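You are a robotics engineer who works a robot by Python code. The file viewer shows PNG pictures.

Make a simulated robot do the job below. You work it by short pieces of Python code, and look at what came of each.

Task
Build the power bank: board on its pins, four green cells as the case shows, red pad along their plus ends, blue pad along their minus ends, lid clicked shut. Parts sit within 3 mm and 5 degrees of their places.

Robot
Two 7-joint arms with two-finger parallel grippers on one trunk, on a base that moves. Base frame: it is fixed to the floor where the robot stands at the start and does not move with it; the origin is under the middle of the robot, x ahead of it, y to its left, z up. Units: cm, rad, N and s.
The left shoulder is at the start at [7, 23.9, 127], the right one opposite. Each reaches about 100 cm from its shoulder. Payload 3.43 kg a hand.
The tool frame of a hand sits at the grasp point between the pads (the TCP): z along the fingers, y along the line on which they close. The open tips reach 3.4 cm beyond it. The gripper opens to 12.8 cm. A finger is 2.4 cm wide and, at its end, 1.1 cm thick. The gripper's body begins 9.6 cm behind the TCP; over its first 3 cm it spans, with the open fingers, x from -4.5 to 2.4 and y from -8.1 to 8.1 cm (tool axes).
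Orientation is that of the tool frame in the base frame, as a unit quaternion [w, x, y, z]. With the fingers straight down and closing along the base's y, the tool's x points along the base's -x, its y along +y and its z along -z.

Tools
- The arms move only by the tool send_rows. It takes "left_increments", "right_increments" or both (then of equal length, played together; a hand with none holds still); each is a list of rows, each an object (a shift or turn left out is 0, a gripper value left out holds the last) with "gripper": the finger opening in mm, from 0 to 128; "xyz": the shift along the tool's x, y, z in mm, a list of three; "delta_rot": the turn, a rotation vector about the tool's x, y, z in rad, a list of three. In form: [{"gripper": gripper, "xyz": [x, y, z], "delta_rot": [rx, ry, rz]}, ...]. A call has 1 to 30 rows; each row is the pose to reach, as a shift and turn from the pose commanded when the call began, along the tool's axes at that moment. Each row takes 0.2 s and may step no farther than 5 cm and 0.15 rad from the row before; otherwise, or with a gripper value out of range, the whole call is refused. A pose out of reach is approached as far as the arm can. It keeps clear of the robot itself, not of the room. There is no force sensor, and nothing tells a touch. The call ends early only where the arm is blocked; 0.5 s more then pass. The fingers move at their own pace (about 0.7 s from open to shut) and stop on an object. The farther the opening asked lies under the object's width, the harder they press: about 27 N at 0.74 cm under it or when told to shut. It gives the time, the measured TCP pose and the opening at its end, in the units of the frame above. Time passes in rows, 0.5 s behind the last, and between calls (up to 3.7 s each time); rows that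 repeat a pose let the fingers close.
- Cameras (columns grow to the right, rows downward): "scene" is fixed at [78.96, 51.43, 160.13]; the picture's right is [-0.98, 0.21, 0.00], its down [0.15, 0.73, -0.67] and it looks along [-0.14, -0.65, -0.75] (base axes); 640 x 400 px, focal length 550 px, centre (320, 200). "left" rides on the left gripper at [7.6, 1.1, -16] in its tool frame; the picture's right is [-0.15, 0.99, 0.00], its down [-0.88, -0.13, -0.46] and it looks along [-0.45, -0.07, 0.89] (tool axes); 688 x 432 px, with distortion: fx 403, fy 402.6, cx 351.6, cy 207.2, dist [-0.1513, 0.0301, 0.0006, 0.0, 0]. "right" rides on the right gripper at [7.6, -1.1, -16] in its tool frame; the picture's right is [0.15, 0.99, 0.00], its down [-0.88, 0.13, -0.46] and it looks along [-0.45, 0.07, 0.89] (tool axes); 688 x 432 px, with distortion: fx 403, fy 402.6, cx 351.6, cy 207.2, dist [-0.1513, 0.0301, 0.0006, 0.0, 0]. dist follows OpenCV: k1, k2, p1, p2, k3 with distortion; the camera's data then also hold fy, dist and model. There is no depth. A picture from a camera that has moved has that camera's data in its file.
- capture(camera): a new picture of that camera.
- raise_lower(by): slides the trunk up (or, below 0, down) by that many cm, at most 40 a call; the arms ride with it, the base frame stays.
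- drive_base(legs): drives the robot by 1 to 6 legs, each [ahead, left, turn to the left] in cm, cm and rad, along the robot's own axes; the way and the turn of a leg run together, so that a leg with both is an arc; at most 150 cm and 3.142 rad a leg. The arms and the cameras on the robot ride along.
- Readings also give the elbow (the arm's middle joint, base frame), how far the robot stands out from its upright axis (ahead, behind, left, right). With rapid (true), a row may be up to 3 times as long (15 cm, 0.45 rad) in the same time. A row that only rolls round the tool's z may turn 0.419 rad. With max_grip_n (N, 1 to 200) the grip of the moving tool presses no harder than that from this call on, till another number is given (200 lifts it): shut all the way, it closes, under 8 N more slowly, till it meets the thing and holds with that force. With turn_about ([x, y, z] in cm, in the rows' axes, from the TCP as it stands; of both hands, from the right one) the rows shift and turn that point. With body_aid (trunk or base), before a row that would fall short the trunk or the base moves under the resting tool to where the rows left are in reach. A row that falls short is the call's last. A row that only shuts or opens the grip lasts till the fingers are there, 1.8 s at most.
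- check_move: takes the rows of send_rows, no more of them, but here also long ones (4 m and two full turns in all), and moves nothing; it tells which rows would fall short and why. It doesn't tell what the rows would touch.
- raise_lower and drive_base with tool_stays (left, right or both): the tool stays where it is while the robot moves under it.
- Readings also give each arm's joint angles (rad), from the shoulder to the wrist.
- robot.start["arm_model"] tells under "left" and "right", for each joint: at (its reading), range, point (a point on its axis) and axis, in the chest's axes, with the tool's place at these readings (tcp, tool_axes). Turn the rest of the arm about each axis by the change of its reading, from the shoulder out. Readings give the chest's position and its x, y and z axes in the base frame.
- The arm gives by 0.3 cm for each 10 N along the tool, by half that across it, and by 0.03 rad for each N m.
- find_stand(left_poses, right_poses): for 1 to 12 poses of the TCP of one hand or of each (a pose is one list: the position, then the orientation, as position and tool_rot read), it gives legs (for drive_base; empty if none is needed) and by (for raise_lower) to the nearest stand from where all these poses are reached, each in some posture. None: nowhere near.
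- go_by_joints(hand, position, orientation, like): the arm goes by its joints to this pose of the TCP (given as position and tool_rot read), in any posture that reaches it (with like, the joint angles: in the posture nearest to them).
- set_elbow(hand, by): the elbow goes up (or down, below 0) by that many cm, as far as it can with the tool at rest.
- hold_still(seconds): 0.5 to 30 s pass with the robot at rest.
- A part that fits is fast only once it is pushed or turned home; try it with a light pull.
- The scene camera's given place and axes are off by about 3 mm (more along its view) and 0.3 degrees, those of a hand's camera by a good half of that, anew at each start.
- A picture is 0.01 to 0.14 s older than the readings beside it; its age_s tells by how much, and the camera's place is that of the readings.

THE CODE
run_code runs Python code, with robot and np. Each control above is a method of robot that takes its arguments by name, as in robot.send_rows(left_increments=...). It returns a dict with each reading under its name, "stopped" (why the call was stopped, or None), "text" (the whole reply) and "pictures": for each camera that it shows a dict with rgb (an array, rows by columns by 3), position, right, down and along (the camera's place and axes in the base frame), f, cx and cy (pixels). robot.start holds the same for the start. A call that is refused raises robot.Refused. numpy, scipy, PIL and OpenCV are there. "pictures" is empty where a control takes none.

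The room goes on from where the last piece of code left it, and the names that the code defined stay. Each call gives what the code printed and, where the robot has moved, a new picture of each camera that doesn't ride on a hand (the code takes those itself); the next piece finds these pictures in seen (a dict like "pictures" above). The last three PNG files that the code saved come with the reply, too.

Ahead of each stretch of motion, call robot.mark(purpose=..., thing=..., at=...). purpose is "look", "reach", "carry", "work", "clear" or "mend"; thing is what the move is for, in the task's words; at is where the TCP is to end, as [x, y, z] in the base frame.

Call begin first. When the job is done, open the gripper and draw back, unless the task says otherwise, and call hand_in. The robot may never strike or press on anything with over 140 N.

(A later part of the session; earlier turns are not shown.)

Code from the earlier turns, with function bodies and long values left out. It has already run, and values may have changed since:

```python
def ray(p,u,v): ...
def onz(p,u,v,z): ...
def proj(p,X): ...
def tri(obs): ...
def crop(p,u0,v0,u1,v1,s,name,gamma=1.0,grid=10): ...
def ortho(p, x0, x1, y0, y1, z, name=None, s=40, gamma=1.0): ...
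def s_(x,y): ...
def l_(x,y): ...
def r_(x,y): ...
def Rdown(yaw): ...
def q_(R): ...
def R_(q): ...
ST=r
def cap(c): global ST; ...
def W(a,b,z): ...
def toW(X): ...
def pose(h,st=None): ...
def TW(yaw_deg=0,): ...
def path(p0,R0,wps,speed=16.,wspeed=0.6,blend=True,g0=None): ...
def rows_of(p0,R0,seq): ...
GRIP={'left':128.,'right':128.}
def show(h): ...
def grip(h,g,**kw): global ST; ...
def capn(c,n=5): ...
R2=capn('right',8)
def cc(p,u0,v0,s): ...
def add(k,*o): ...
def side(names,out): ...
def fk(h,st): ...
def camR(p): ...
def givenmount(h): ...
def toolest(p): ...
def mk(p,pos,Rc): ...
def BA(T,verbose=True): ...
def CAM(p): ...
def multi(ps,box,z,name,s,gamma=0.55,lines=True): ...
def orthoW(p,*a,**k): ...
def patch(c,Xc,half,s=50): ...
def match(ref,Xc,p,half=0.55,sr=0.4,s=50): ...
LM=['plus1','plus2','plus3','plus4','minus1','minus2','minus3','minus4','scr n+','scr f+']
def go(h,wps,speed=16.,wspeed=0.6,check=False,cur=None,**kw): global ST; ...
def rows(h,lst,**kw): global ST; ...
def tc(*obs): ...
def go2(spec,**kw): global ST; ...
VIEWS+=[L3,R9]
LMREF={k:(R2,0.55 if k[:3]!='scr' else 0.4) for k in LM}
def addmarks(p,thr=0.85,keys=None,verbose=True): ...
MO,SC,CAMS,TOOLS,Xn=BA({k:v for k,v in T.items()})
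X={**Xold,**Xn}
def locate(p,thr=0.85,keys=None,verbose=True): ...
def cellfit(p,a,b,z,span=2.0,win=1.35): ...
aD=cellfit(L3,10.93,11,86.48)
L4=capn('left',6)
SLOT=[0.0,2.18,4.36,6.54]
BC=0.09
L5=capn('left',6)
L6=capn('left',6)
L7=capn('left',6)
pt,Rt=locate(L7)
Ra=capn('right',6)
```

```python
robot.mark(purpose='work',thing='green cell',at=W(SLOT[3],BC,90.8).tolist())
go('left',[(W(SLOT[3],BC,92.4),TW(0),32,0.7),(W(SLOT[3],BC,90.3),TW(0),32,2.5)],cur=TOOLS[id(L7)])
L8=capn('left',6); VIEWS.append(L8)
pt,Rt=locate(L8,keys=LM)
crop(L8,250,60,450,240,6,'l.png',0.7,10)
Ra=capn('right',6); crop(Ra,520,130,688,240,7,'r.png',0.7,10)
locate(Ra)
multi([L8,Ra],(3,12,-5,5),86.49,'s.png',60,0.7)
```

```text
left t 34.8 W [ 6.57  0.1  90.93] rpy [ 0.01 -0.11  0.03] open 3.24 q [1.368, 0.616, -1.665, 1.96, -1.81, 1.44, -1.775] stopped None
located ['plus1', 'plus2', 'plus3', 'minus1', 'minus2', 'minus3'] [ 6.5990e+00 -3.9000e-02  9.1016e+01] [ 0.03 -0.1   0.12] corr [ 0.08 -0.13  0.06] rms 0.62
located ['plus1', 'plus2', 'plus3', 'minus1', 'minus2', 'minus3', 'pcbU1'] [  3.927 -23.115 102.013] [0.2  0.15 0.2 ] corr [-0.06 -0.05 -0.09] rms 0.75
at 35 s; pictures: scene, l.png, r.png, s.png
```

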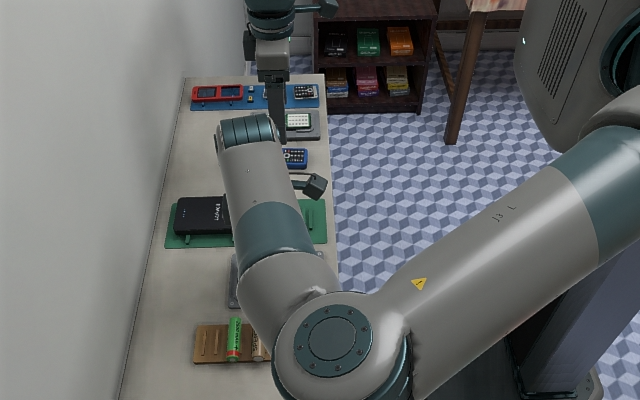

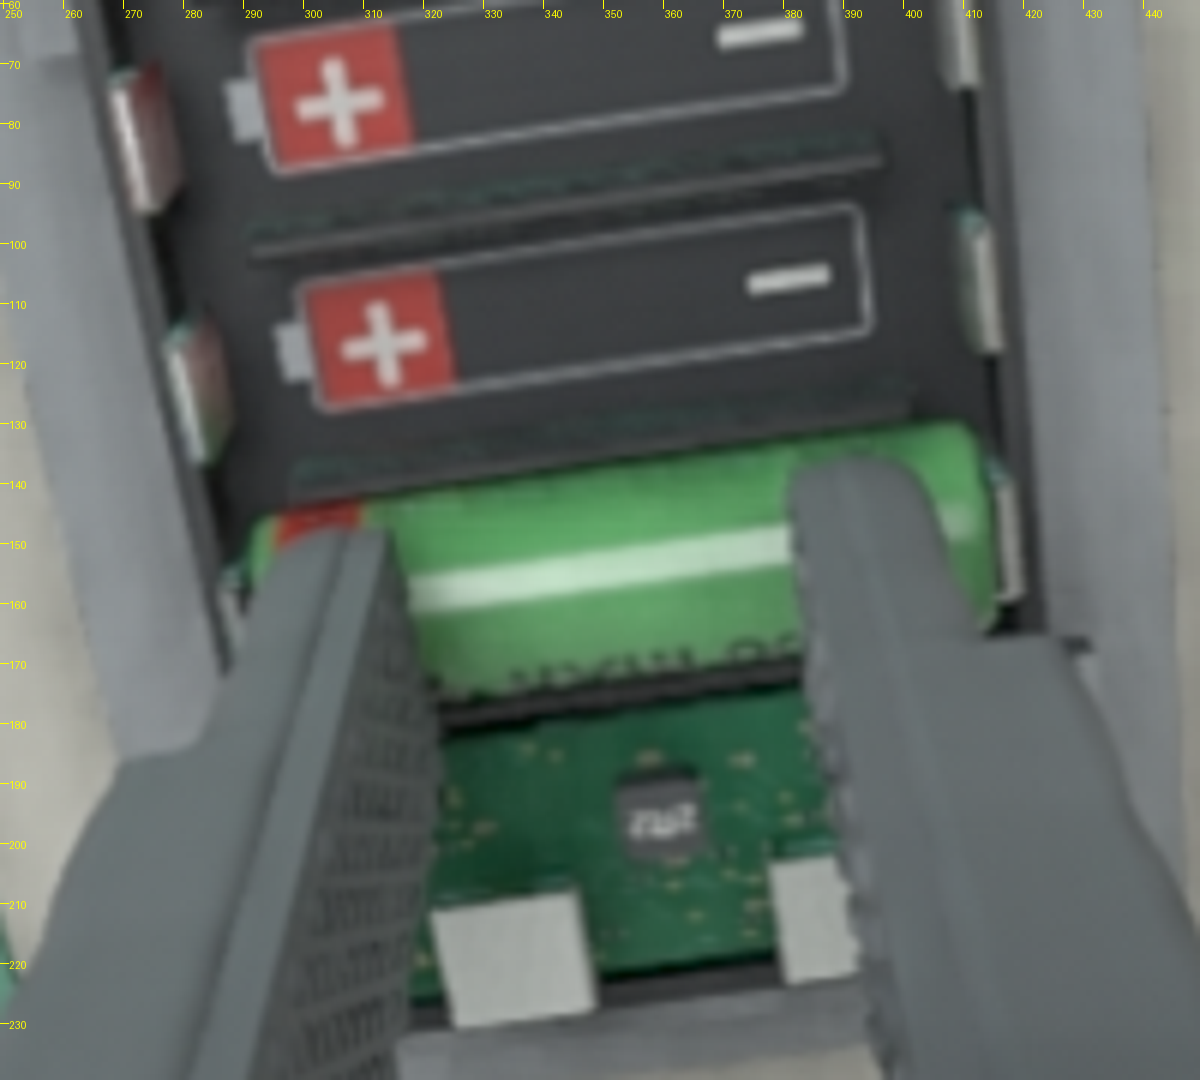

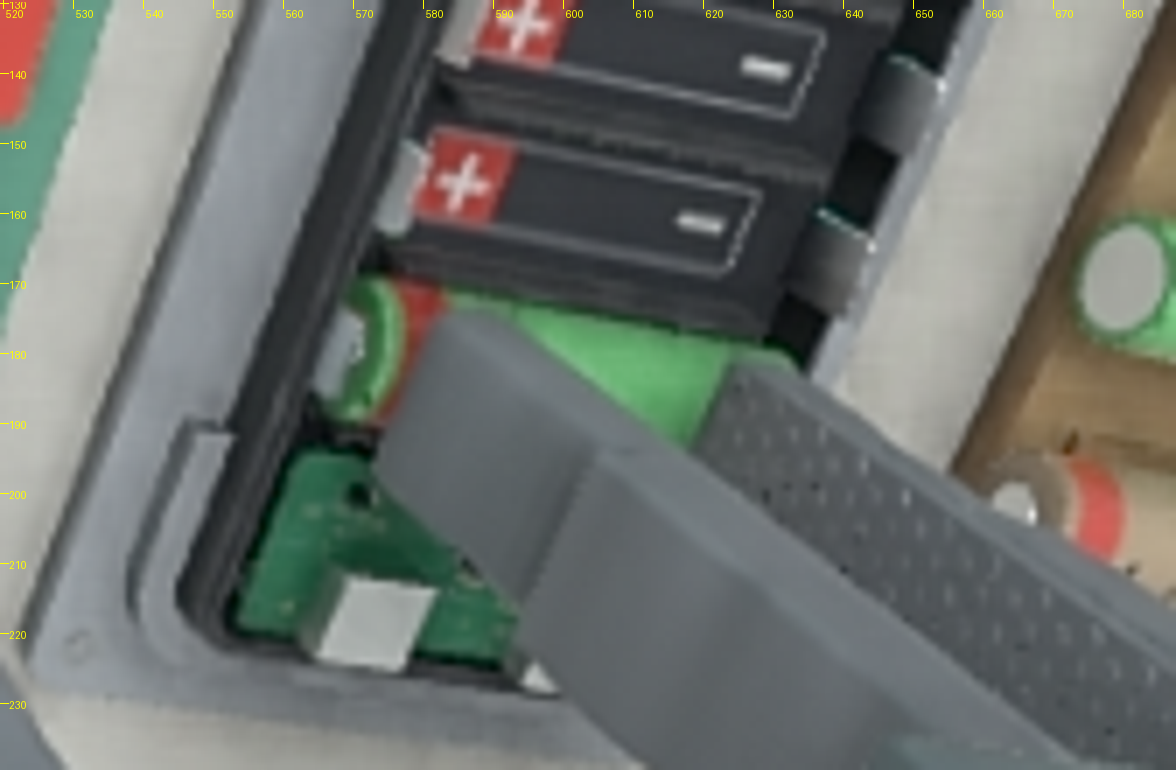

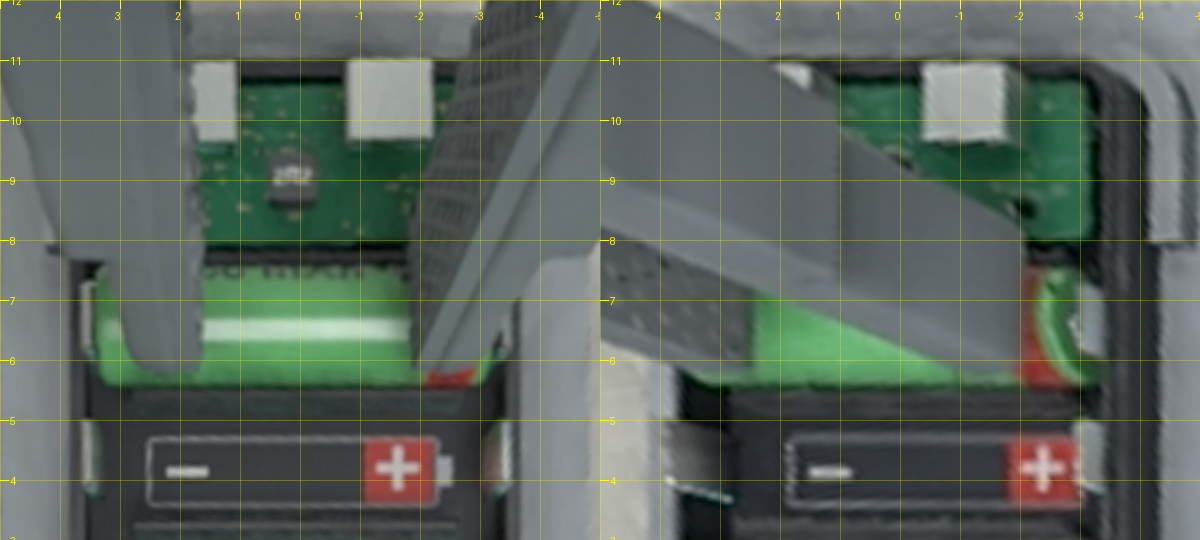

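```python
def closeon(h,wps,g,**k):
    """a move that ends in closing the fingers, in one call"""
    global ST
    p0,R0=k.get('cur') or pose(h)
    seq=path(p0,R0,wps,k.get('speed',14.),k.get('wspeed',0.6),g0=GRIP[h])
    seq+=[(seq[-1][0],seq[-1][1],float(g))]
    while seq:
        n=30 if len(seq)>33 or len(seq)<=30 else 20
        part,seq=seq[:n],seq[n:]
        ST=robot.send_rows(**{h+'_increments':rows_of(p0,R0,part)},**k.get('kw',{}))
        p0,R0=part[-1][:2]; GRIP[h]=part[-1][2]
        if ST['stopped']: print(ST['text']); break
    show(h)
robot.mark(purpose='reach',thing='green cell',at=W(aD,11.25,89.65).tolist())
closeon('left',[(W(SLOT[3],BC,93.2),TW(0),44,8),(W(aD,11.25,93.2),TW(0),82,14),(W(aD,11.25,89.62),TW(0),82,6)],56,cur=(W(SLOT[3]+0.04,BC-0.08,90.3),TW(0)))
L9=capn('left',6); VIEWS.append(L9)
pt,Rt=locate(L9)
crop(L9,250,100,450,230,6,'l.png',0.8,10)
cellfit(L9,aD,11,86.48,1.6)
Ra=capn('right',6);locate(Ra)
multi([L9,Ra],(3,12,-5,5),86.6,'s.png',60,0.7)
```

```text
left t 38.4 W [10.88 11.25 89.71] rpy [-0.03  0.34  0.03] open 6.38 q [1.367, 0.805, -1.67, 1.84, -1.777, 1.374, -2.08] stopped None
located ['plus2', 'plus3', 'minus2', 'minus3', 'pcbI', 'pcbU1', 'pcbU2', 'pcbA', 'pcbB'] [10.791 11.104 89.633] [ 0.04 -0.2  -0.35] corr [ 0.03 -0.17  0.01] rms 2.2
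cell a 10.993 lo/hi 10.03 11.95 width 1.92 yaw [-0.2 -0.3]
located ['plus1', 'plus2', 'plus3', 'minus1', 'minus2', 'minus3', 'pcbU1', 'pcbU2'] [  4.045 -23.084 101.952] [0.19 0.27 0.21] corr [-0.11 -0.02 -0.03] rms 0.94
at 38 s; pictures: scene, l.png, s.png
```

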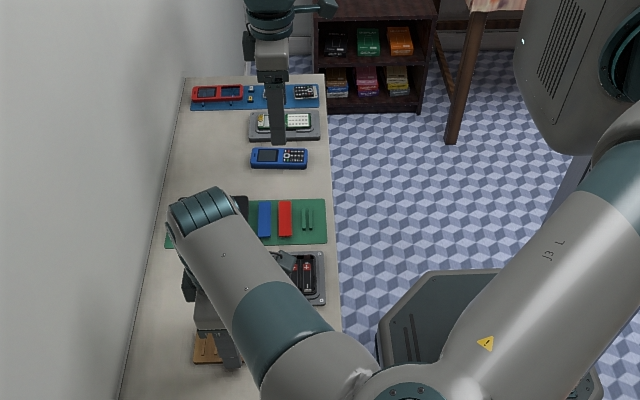

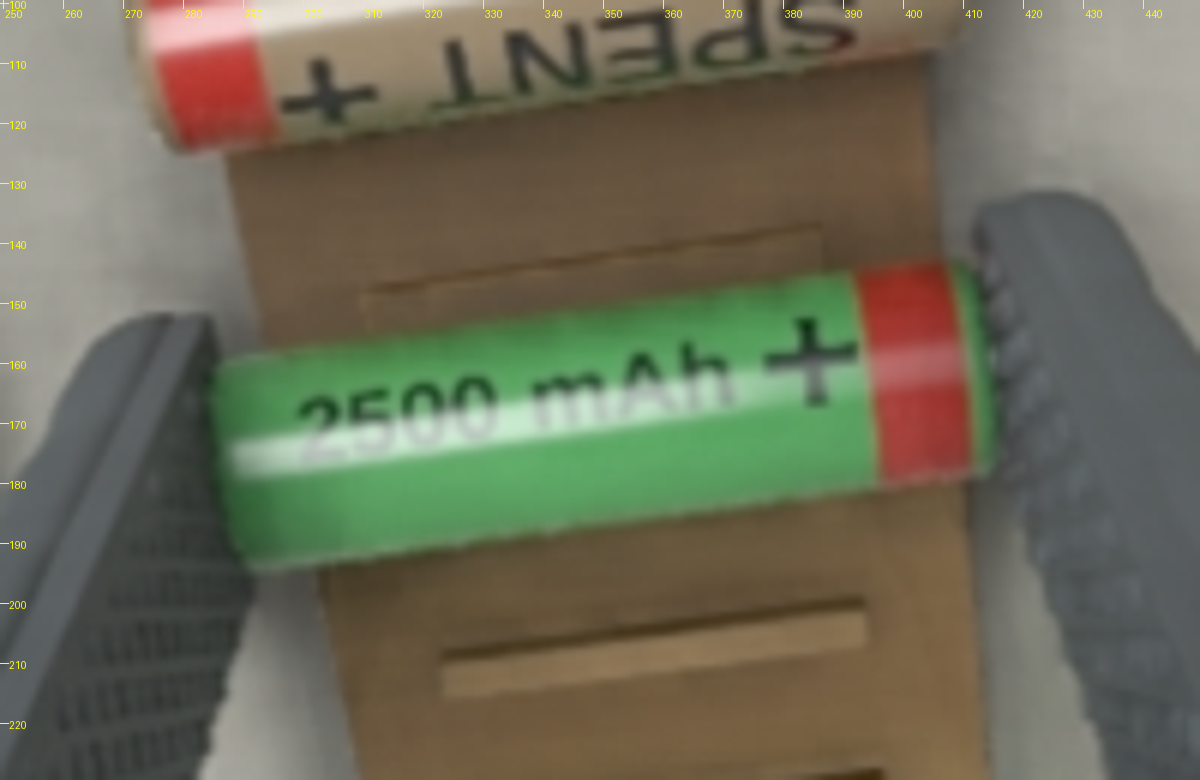

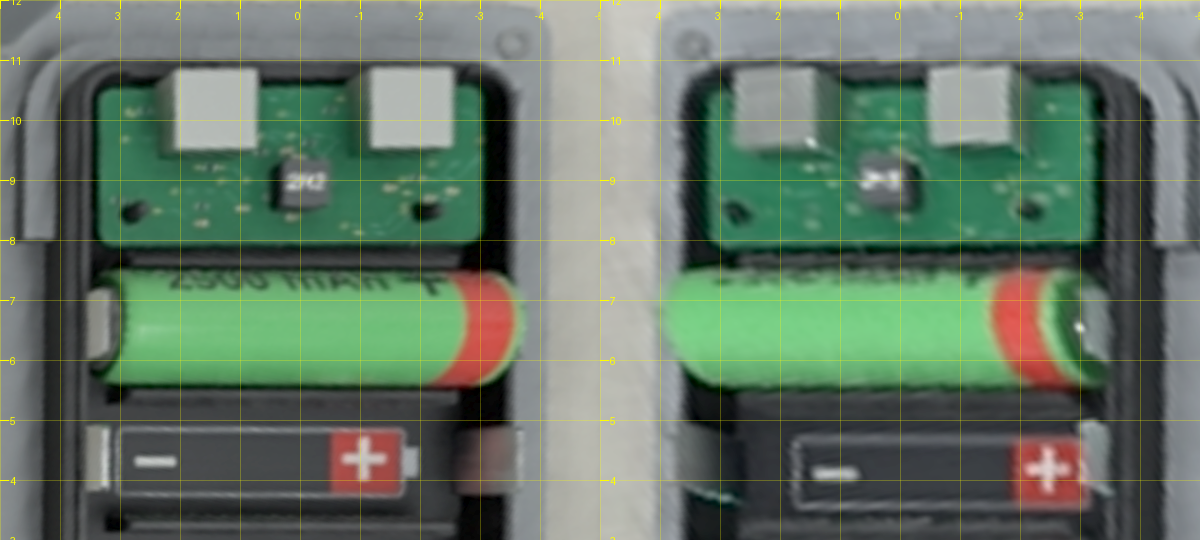

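```python
for k in LMREF:
    sc,d,uv=match(LMREF[k][0],X[k],L9,half=LMREF[k][1])
    if sc>.8: print(k,round(sc,2),d.round(2))
pt,Rt=locate(L9,keys=LM)
wps=[(W(10.9,11.2,93.0),TW(0),None,8),(W(7.7,5.6,93.4),TW(90)),(W(SLOT[2]+0.17,BC,93.0),TW(180)),(W(SLOT[2]+0.17,BC,91.6),TW(180),None,5)]
go('left',wps,wspeed=0.72,check=True)
```

```text
plus2 0.98 [-0.02 -0.    0.  ]
plus3 0.98 [-0.01 -0.02  0.  ]
minus2 0.98 [ 0.01 -0.02  0.  ]
minus3 0.98 [ 0.01 -0.03  0.  ]
pcbI 0.92 [-0.    0.02  0.  ]
pcbU1 0.95 [ 0.01 -0.    0.  ]
pcbU2 0.97 [0.   0.02 0.  ]
pcbA 0.89 [-0.    0.04  0.  ]
pcbB 0.87 [0.   0.03 0.  ]
located ['plus2', 'plus3', 'minus2', 'minus3'] [10.753 11.219 89.625] [0.02 0.32 0.05] corr [-0.01 -0.05  0.  ] rms 0.39
28 every row is in reach
at 38 s; pictures: scene
```

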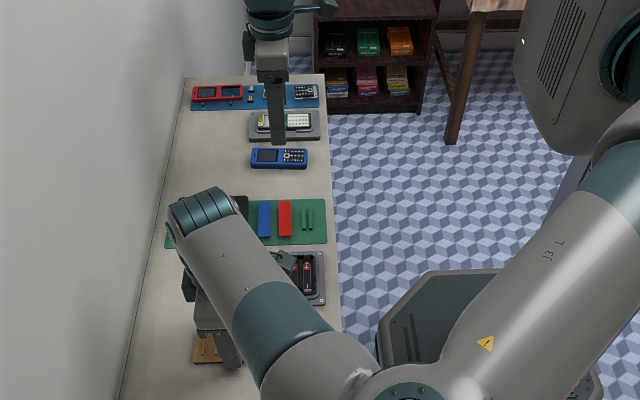

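```python
robot.mark(purpose='carry',thing='green cell',at=W(SLOT[2]+0.17,BC,90.6).tolist())
go('left',wps,wspeed=0.7,cur=(pt,Rt))
def inspect_left(a,name='l.png',zoff=3.2):
    p=capn('left',6); pt,Rt=locate(p,keys=LM)
    crop(p,230,40,470,260,5,name,0.7,10)
    cellfit(p,a,0.1,pt[2]-zoff,1.6)
    return p,pt,Rt
L10,pt,Rt=inspect_left(SLOT[2])
Ra=capn('right',6); crop(Ra,520,80,688,240,6,'r.png',0.7,10)
```

```text
left t 44.8 W [ 4.66  0.25 91.48] rpy [-1.3000e-01  2.2000e-01 -1.7997e+02] open 6.38 q [1.218, 0.637, -1.463, 2.039, -1.878, 1.607, 1.382] stopped None
located ['plus1', 'minus1', 'scr n+', 'scr f+'] [ 4.768  0.227 91.485] [-1.6000e-01  2.1000e-01 -1.7983e+02] corr [-0.04 -0.09  0.03] rms 1.35
cell a 4.578 lo/hi 3.58 5.57 width 1.99 yaw [0.6 0.3]
at 45 s; pictures: scene, l.png, r.png
```

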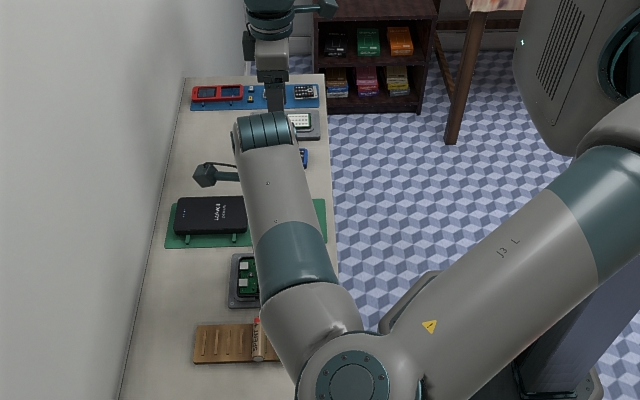

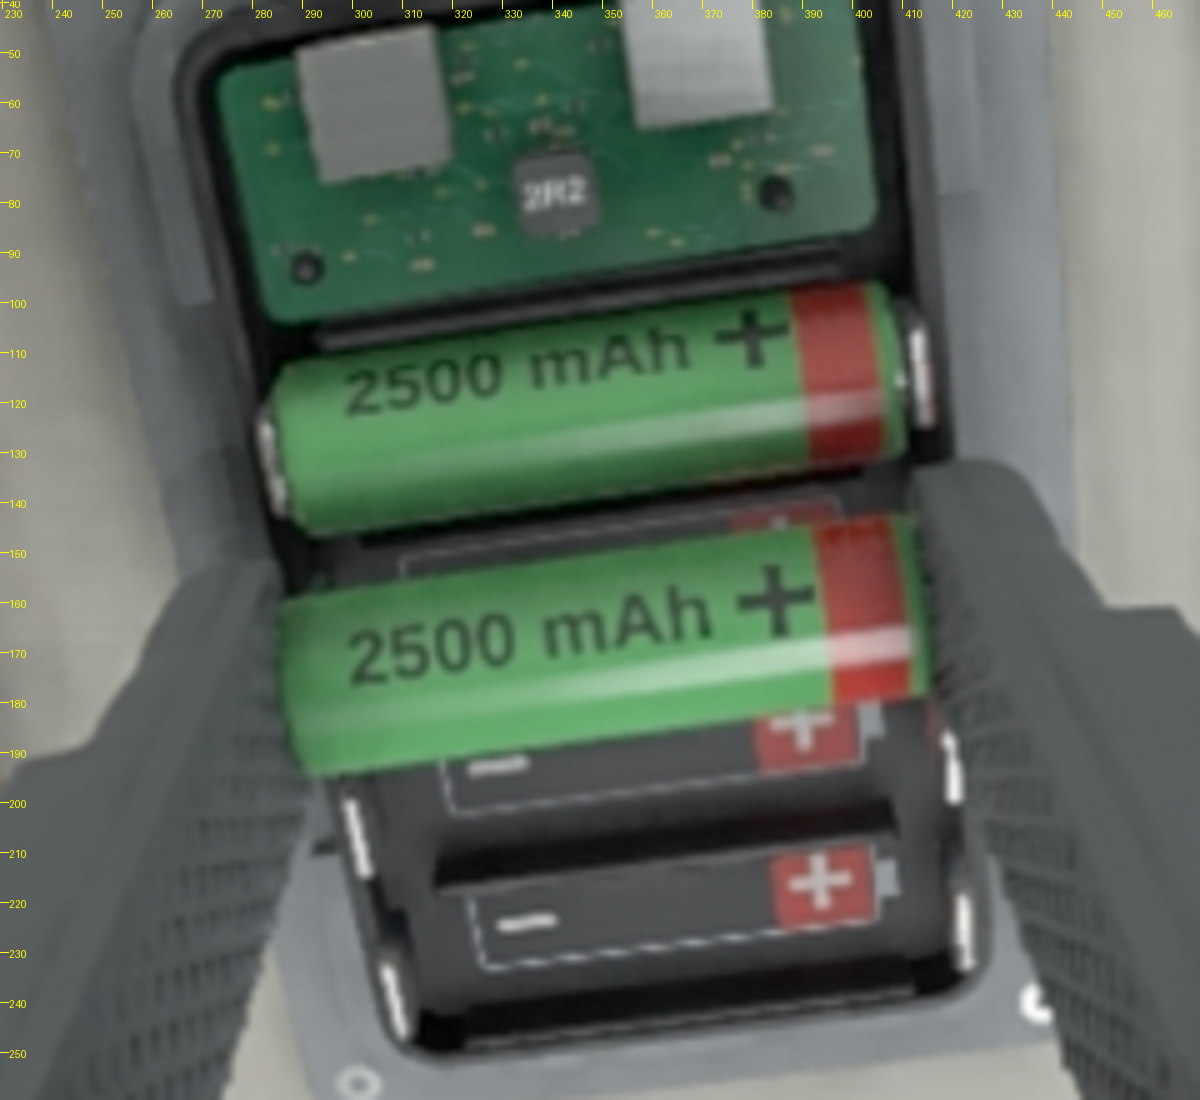

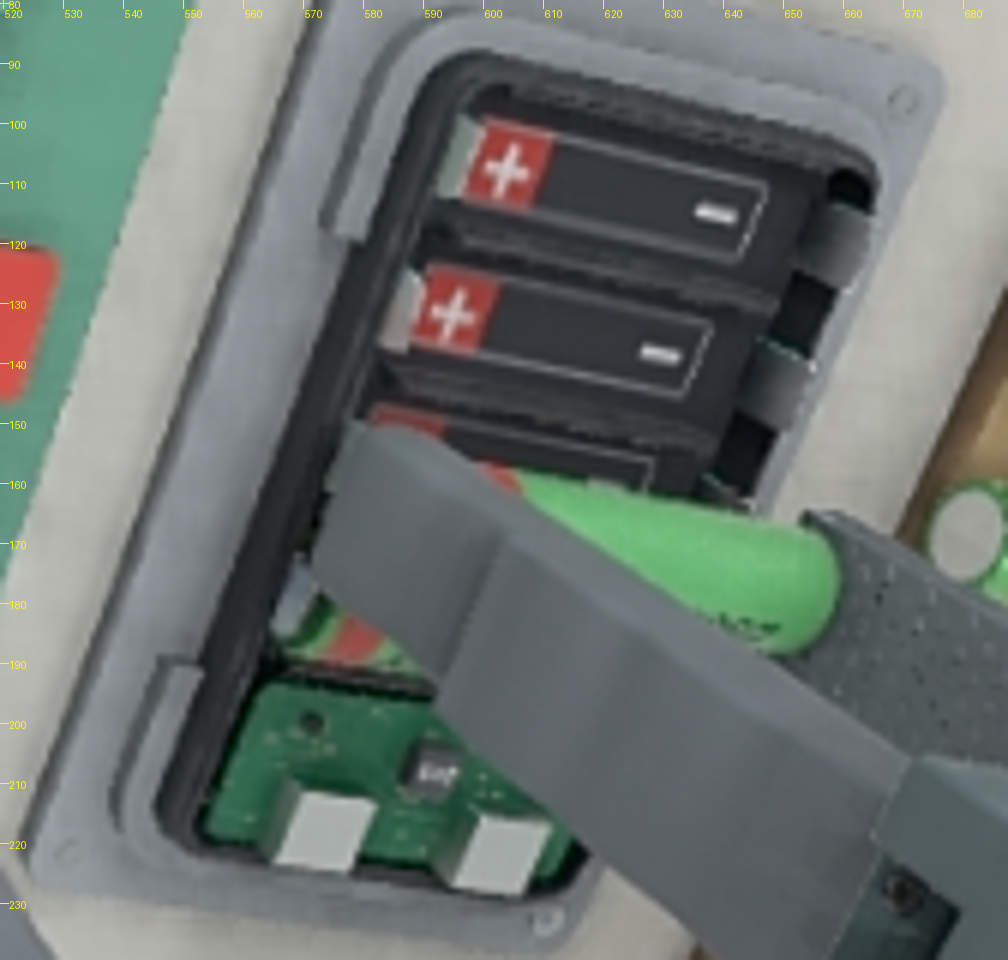

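```python
for k in LMREF:
    sc,d,uv=match(LMREF[k][0],X[k],L10,half=LMREF[k][1])
    if sc>.7: print(k,round(sc,2),d.round(2))
cellfit(L10,6.55,0.3,86.55,1.6); cellfit(L9,6.55,0.3,86.55,1.6)
for z in (86.4,86.55,86.7): 
    print(z); cellfit(L10,6.55,0.3,z,1.6);cellfit(L8,6.55,0.0,z,1.0)
multi([L10],(-3,12,-5,5),85.59,'s.png',70,0.7)
```

```text
plus1 0.95 [0.01 0.03 0.  ]
minus1 0.94 [0.01 0.04 0.  ]
scr n+ 0.89 [-0.05 -0.03  0.  ]
scr f+ 0.91 [ 0.   -0.01  0.  ]
pcbI 0.92 [0.03 0.13 0.  ]
pcbU1 0.87 [0.07 0.12 0.  ]
pcbU2 0.9 [0.05 0.13 0.  ]
pcbA 0.9 [0.04 0.12 0.  ]
pcbB 0.84 [0.02 0.13 0.  ]
cell a 6.586 lo/hi 5.64 7.53 width 1.9 yaw [ 0.5 -0.2]
cell a 6.412 lo/hi 5.63 7.19 width 1.57 yaw [0.4 0.5]
86.4
cell a 6.546 lo/hi 5.59 7.5 width 1.91 yaw [ 0.4 -0.1]
cell a 6.517 lo/hi 5.62 7.42 width 1.8 yaw [0.2 0.1]
86.55
cell a 6.586 lo/hi 5.64 7.53 width 1.9 yaw [ 0.5 -0.2]
cell a 6.462 lo/hi 5.57 7.35 width 1.78 yaw [ 0.  -0.2]
86.7
cell a 6.624 lo/hi 5.68 7.56 width 1.88 yaw [ 0.4 -0.2]
cell a 6.41 lo/hi 5.52 7.3 width 1.77 yaw [ 0.2 -0.4]
at 45 s; pictures: s.png
```

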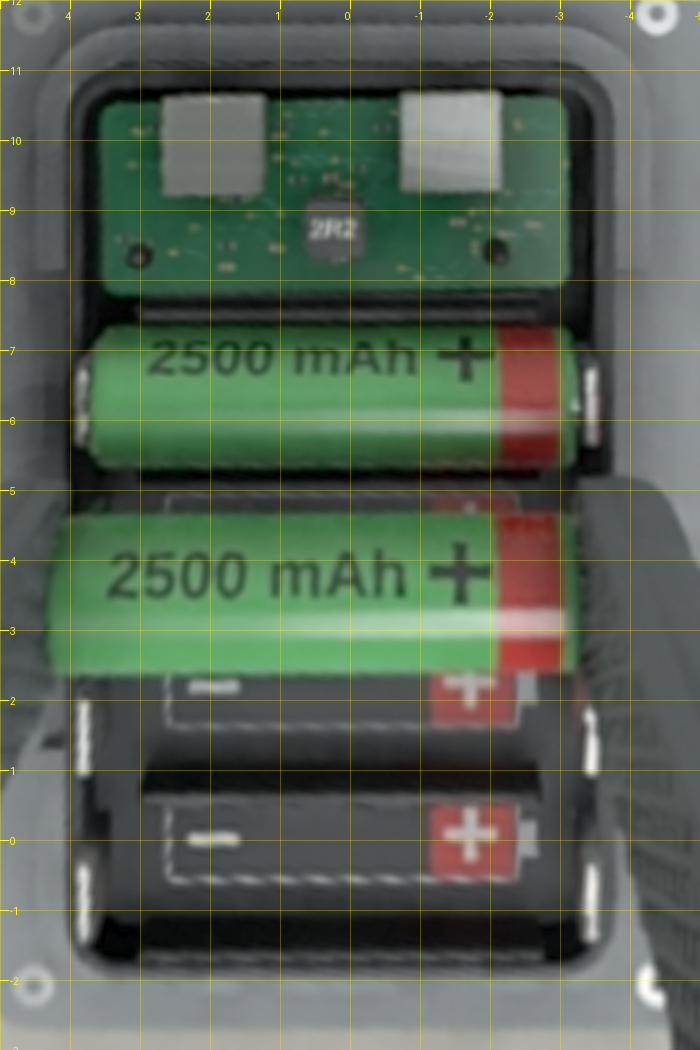

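```python
def play(h,seq,cur,**kw):
    global ST
    p0,R0=cur
    while seq:
        n=30 if len(seq)>33 or len(seq)<=30 else 20
        part,seq=seq[:n],seq[n:]
        ST=robot.send_rows(**{h+'_increments':rows_of(p0,R0,part)},**kw)
        p0,R0=part[-1][:2]
        if part[-1][2] is not None: GRIP[h]=part[-1][2]
        if ST['stopped']: print(ST['text']); break
    show(h)
def setcell(aT,a,yaw,cur):
    Rk=TW(yaw)
    go('left',[(W(aT,BC,90.85),Rk,None,2.5),(W(aT,BC,90.45),Rk,None,2.0)],cur=cur)
    robot.mark(purpose='clear',thing='green cell',at=W(a,BC,92.5).tolist())
    seq=[(W(aT,BC,90.55),Rk,63.),(W(aT,BC,90.6),Rk,70.),(W(aT,BC,90.6),Rk,75.),(W(aT,BC,90.9),Rk,76.),(W(aT,BC,91.6),Rk,76.),(W((a+aT)/2,BC,92.3),Rk,76.),(W(a,BC,92.6),Rk,70.)]
    play('left',seq,(W(aT,BC,90.45),Rk))
setcell(4.56,4.37,180,(W(4.76,0.19,91.485),TOOLS[id(L10)][1]))
L11,pt,Rt=inspect_left(SLOT[2],zoff=5.3)
Ra=capn('right',6); crop(Ra,520,80,688,240,6,'r.png',0.7,10)
```

```text
left t 46.1 W [4.450e+00 3.000e-02 9.056e+01] rpy [ 9.0000e-02  2.4000e-01 -1.7986e+02] open 6.41 q [1.203, 0.637, -1.466, 2.035, -1.892, 1.593, 1.379] stopped None
left t 48.3 W [ 4.3   0.29 92.6 ] rpy [ 1.2000e-01 -1.0000e-01 -1.7997e+02] open 6.96 q [1.241, 0.641, -1.461, 2.054, -1.848, 1.611, 1.395] stopped None
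located ['plus1', 'plus2', 'minus1', 'minus2', 'scr n+', 'scr f+'] [ 4.465  0.164 92.537] [ 1.6000e-01 -5.0000e-02 -1.7988e+02] corr [ 0.02 -0.17  0.04] rms 1.1
cell a 4.423 lo/hi 3.44 5.41 width 1.97 yaw [-0.  -0.2]
at 48 s; pictures: scene, l.png, r.png
```

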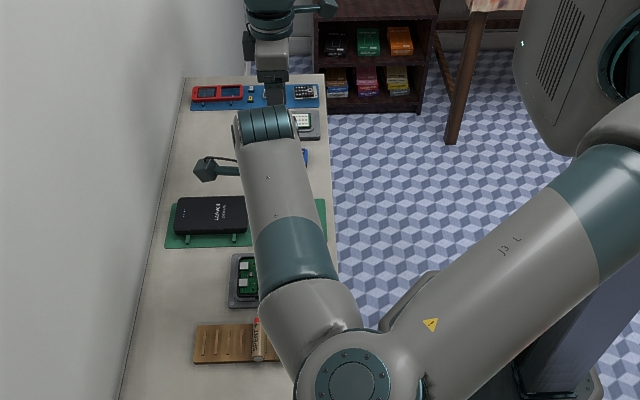

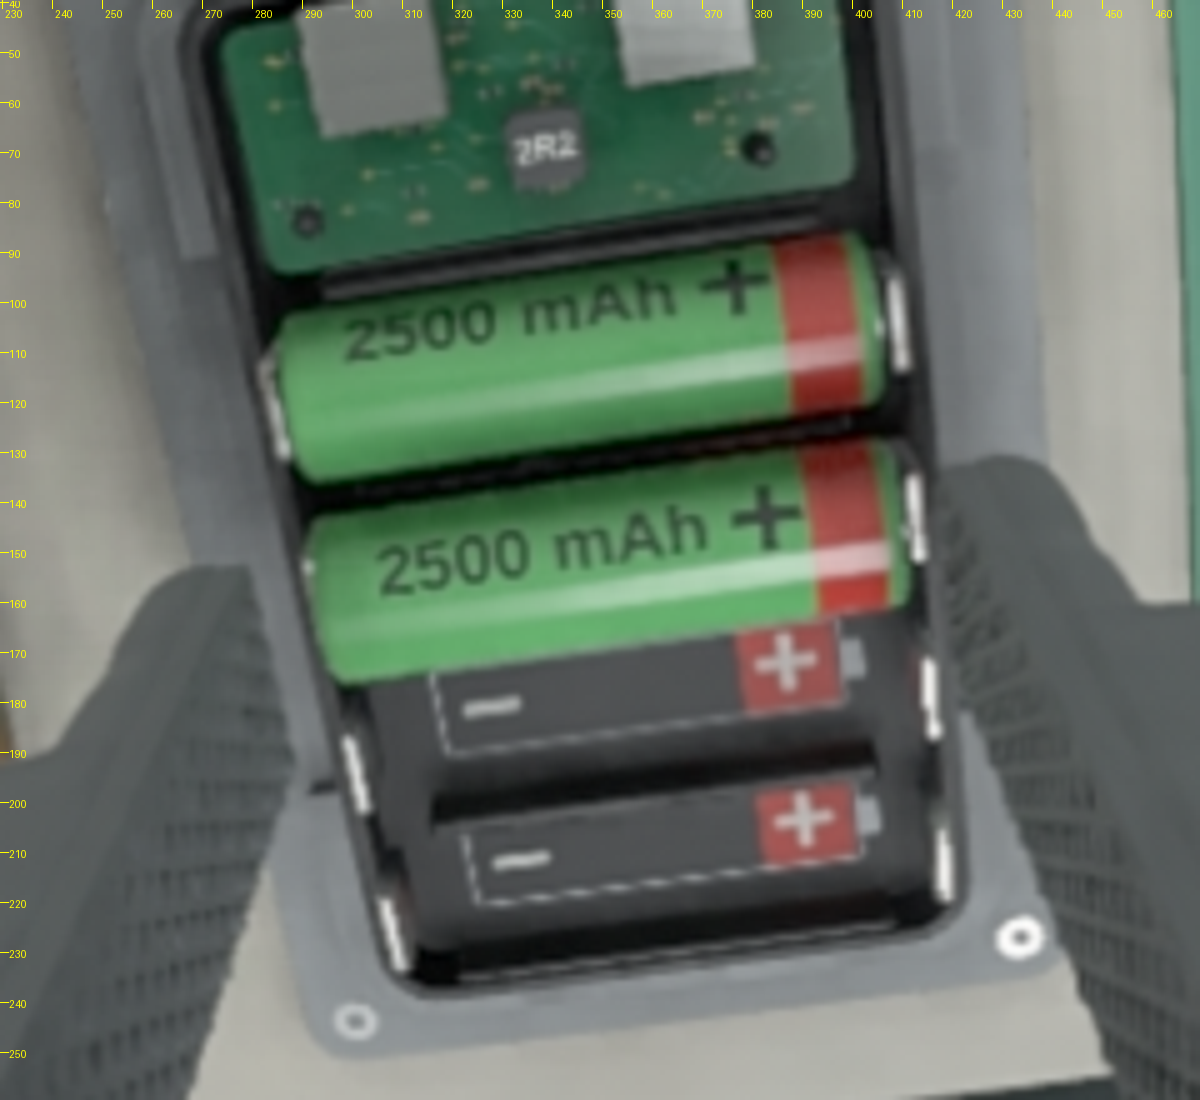

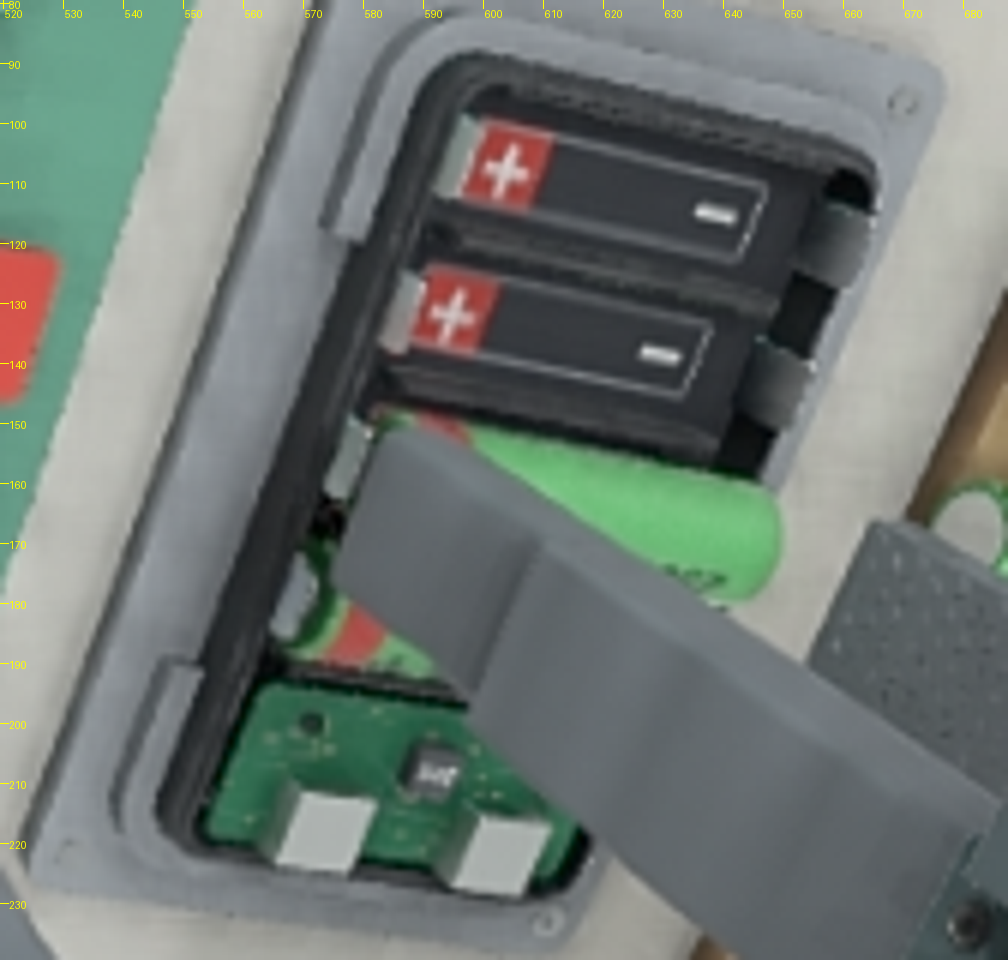

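```python
def press(a,yaw,cur):
    robot.mark(purpose='work',thing='green cell',at=W(a,BC,91.0).tolist())
    go('left',[(W(a,BC,92.35),TW(yaw),32,0.5),(W(a,BC,90.3),TW(yaw),32,2.5)],cur=cur)
press(4.38,180,(pt,Rt))
L12,pt,Rt=inspect_left(SLOT[2],zoff=4.53)
aA=cellfit(R2,0.13,11.6,86.48);aB=cellfit(R2,3.72,11,86.48)
cellfit(L12,0.13,11.6,86.48);cellfit(L12,3.72,11,86.48)
```

```text
left t 50.4 W [ 4.35  0.12 90.92] rpy [7.0000e-02 4.7000e-01 1.7992e+02] open 3.3 q [1.216, 0.639, -1.475, 2.046, -1.885, 1.59, 1.384] stopped None
located ['minus1', 'minus2', 'scr f+'] [ 4.341  0.112 91.032] [1.3000e-01 4.2000e-01 1.7992e+02] corr [-0.1  -0.05  0.07] rms 1.03
cell a 4.354 lo/hi 3.37 5.34 width 1.98 yaw [0.2 0.2]
cell a 0.129 lo/hi -0.78 1.04 width 1.81 yaw [0.2 0.5]
cell a 3.712 lo/hi 2.81 4.61 width 1.79 yaw [0.1 0.1]
cell a 0.071 lo/hi -0.94 1.08 width 2.02 yaw [ 0.1 -0.1]
cell a 3.664 lo/hi 2.71 4.62 width 1.9 yaw [ 0.2 -0. ]
at 50 s; pictures: scene, l.png
```

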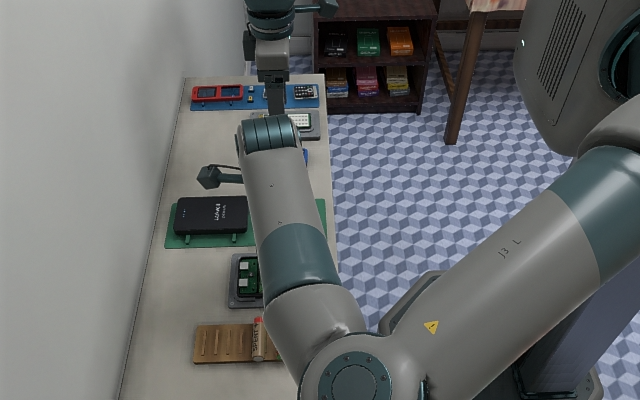

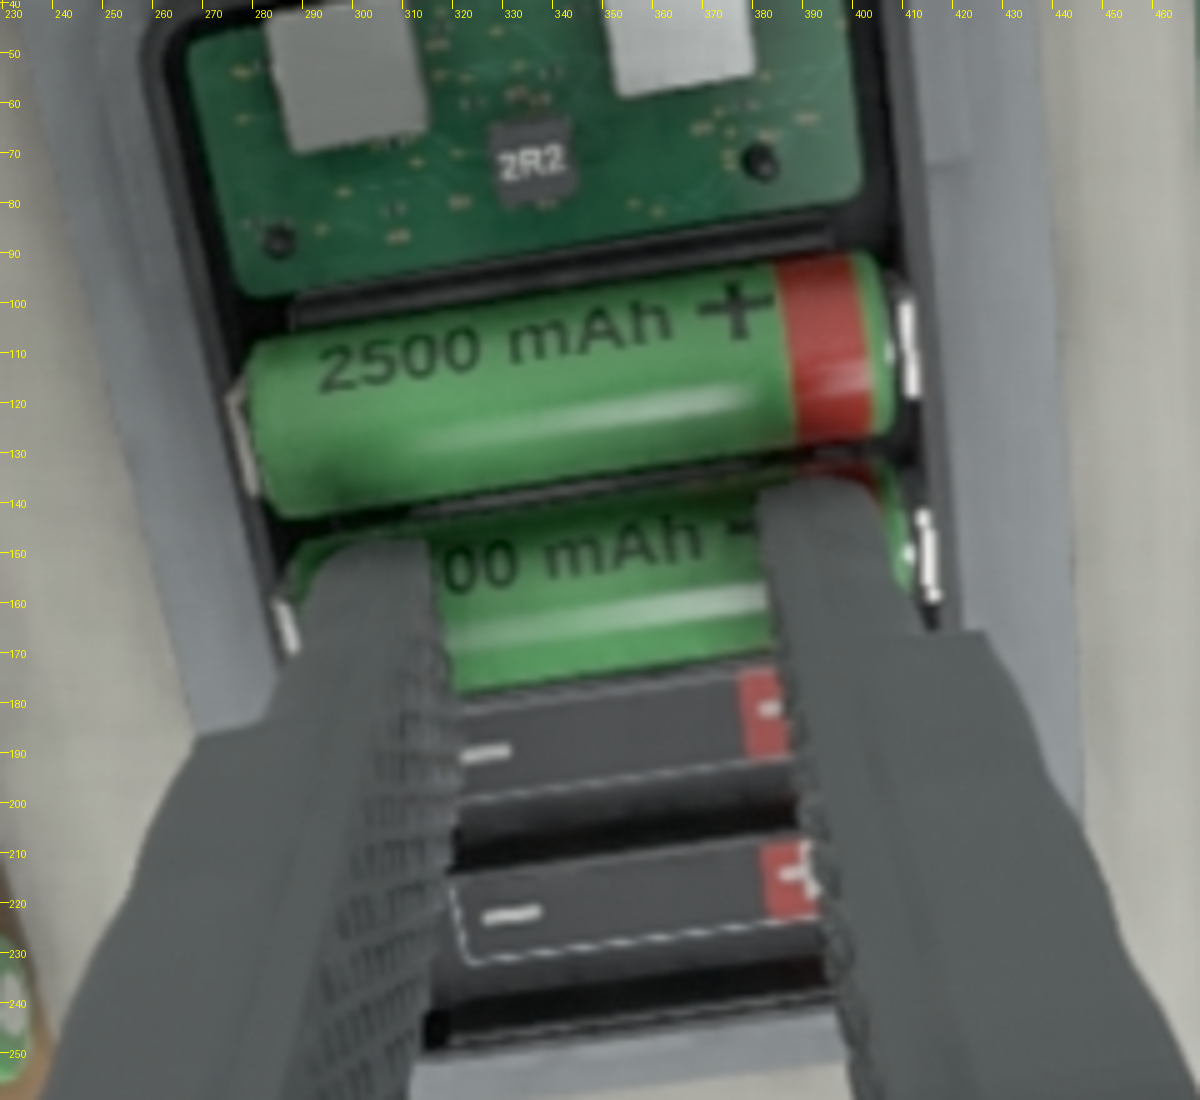

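```python
robot.mark(purpose='reach',thing='green cell',at=W(0.11,11.25,89.65).tolist())
closeon('left',[(W(4.38,BC,93.2),TW(180),44,8),(W(0.11,11.25,93.2),TW(180),82,14),(W(0.11,11.25,89.62),TW(180),82,6)],56,cur=(W(4.36,BC,90.3),TW(180)))
L13=capn('left',6)
pt,Rt=locate(L13,keys=LM)
crop(L13,250,100,450,230,6,'l.png',0.8,10)
def inhand(p,zoff=3.2):
    """offset of the held cell along the tool's x"""
    t,Rm=MO['left']; R0=TW(0); p0=W(0,0,90)
    q=mk(p,p0+R0.apply(t),R0*Rm); CAMS[id(q)]=q
    a=cellfit(q,0,0,90-zoff,1.6); CAMS.pop(id(q)); return a
inhand(L13); inhand(L9); inhand(L4)
```

```text
left t 53.8 W [5.000e-02 1.130e+01 8.978e+01] rpy [  0.    0.  179.8] open 6.38 q [1.169, 0.932, -1.48, 2.194, -1.904, 1.52, 1.253] stopped None
located ['plus1', 'plus2', 'minus1', 'minus2'] [ 0.168 11.241 89.843] [3.0000e-02 1.0000e-02 1.7978e+02] corr [-0.01 -0.17  0.06] rms 0.71
cell a 0.023 lo/hi -0.93 0.97 width 1.9 yaw [0.2 0.2]
cell a 0.21 lo/hi -0.75 1.17 width 1.92 yaw [0.1 0.1]
cell a 0.018 lo/hi -0.93 0.97 width 1.89 yaw [ 0.4 -0.6]
at 54 s; pictures: scene, l.png
```

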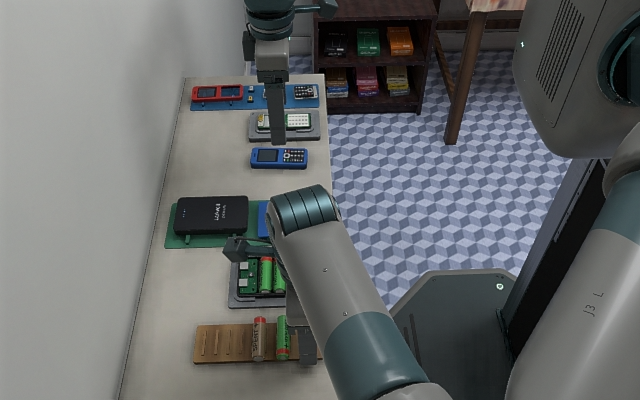

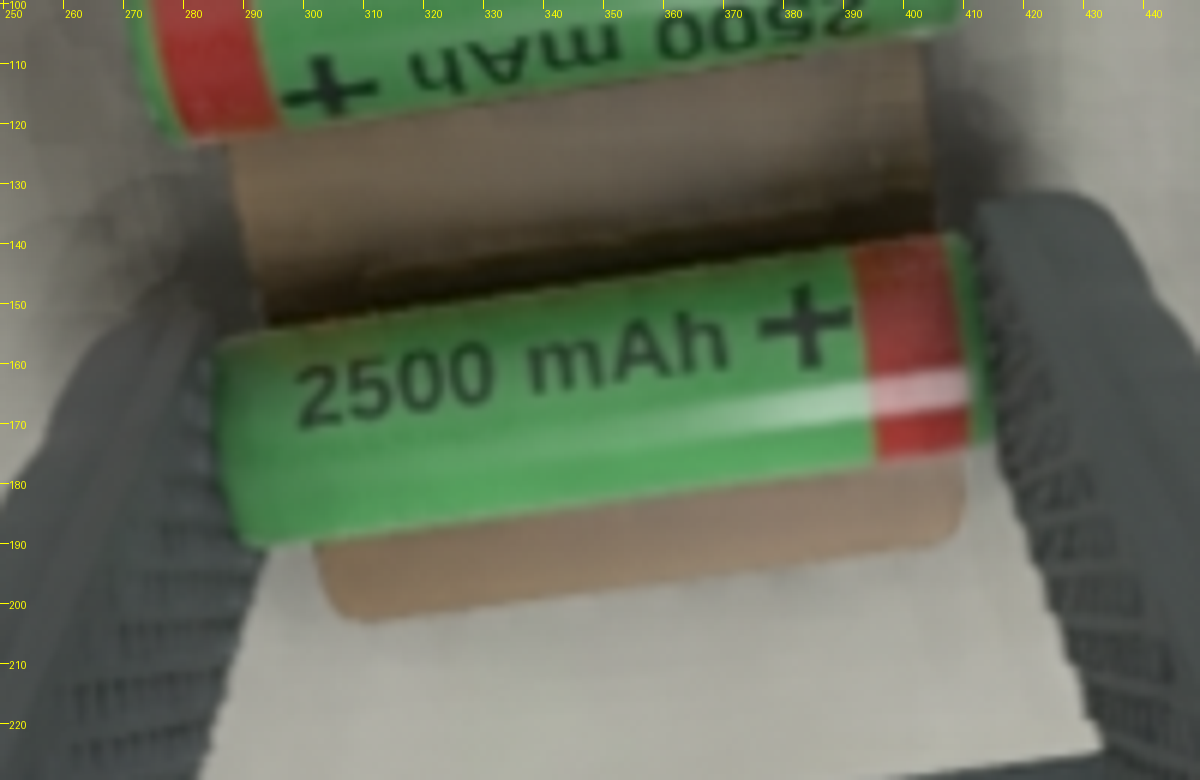

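```python
robot.mark(purpose='carry',thing='green cell',at=W(2.25,BC,90.6).tolist())
go('left',[(W(0.17,11.24,92.8),TW(180),None,8),(W(2.25,BC,93.0),TW(180),None,14),(W(2.25,BC,91.6),TW(180),None,5)],cur=(pt,Rt))
L14,pt,Rt=inspect_left(SLOT[1],zoff=3.32)
cellfit(L14,4.37,0.3,86.47,1.6);cellfit(L14,6.55,0.3,86.47,1.6)
Ra=capn('right',6); crop(Ra,520,80,688,240,6,'r.png',0.7,10)
```

```text
left t 56.2 W [ 2.07  0.2  91.35] rpy [  0.    0.  179.8] open 6.38 q [1.206, 0.649, -1.47, 2.11, -1.885, 1.613, 1.433] stopped None
located ['scr n+'] [ 2.288  0.162 91.355] [ 7.0000e-02 -6.0000e-02  1.7979e+02] corr [ 0.04 -0.12 -0.03] rms 0.67
cell a 2.243 lo/hi 1.25 3.24 width 1.99 yaw [-0.2  0. ]
cell a 4.372 lo/hi 3.41 5.33 width 1.92 yaw [ 0.4 -0.2]
cell a 6.57 lo/hi 5.63 7.51 width 1.88 yaw [-0.  -0.1]
at 56 s; pictures: scene, l.png, r.png
```

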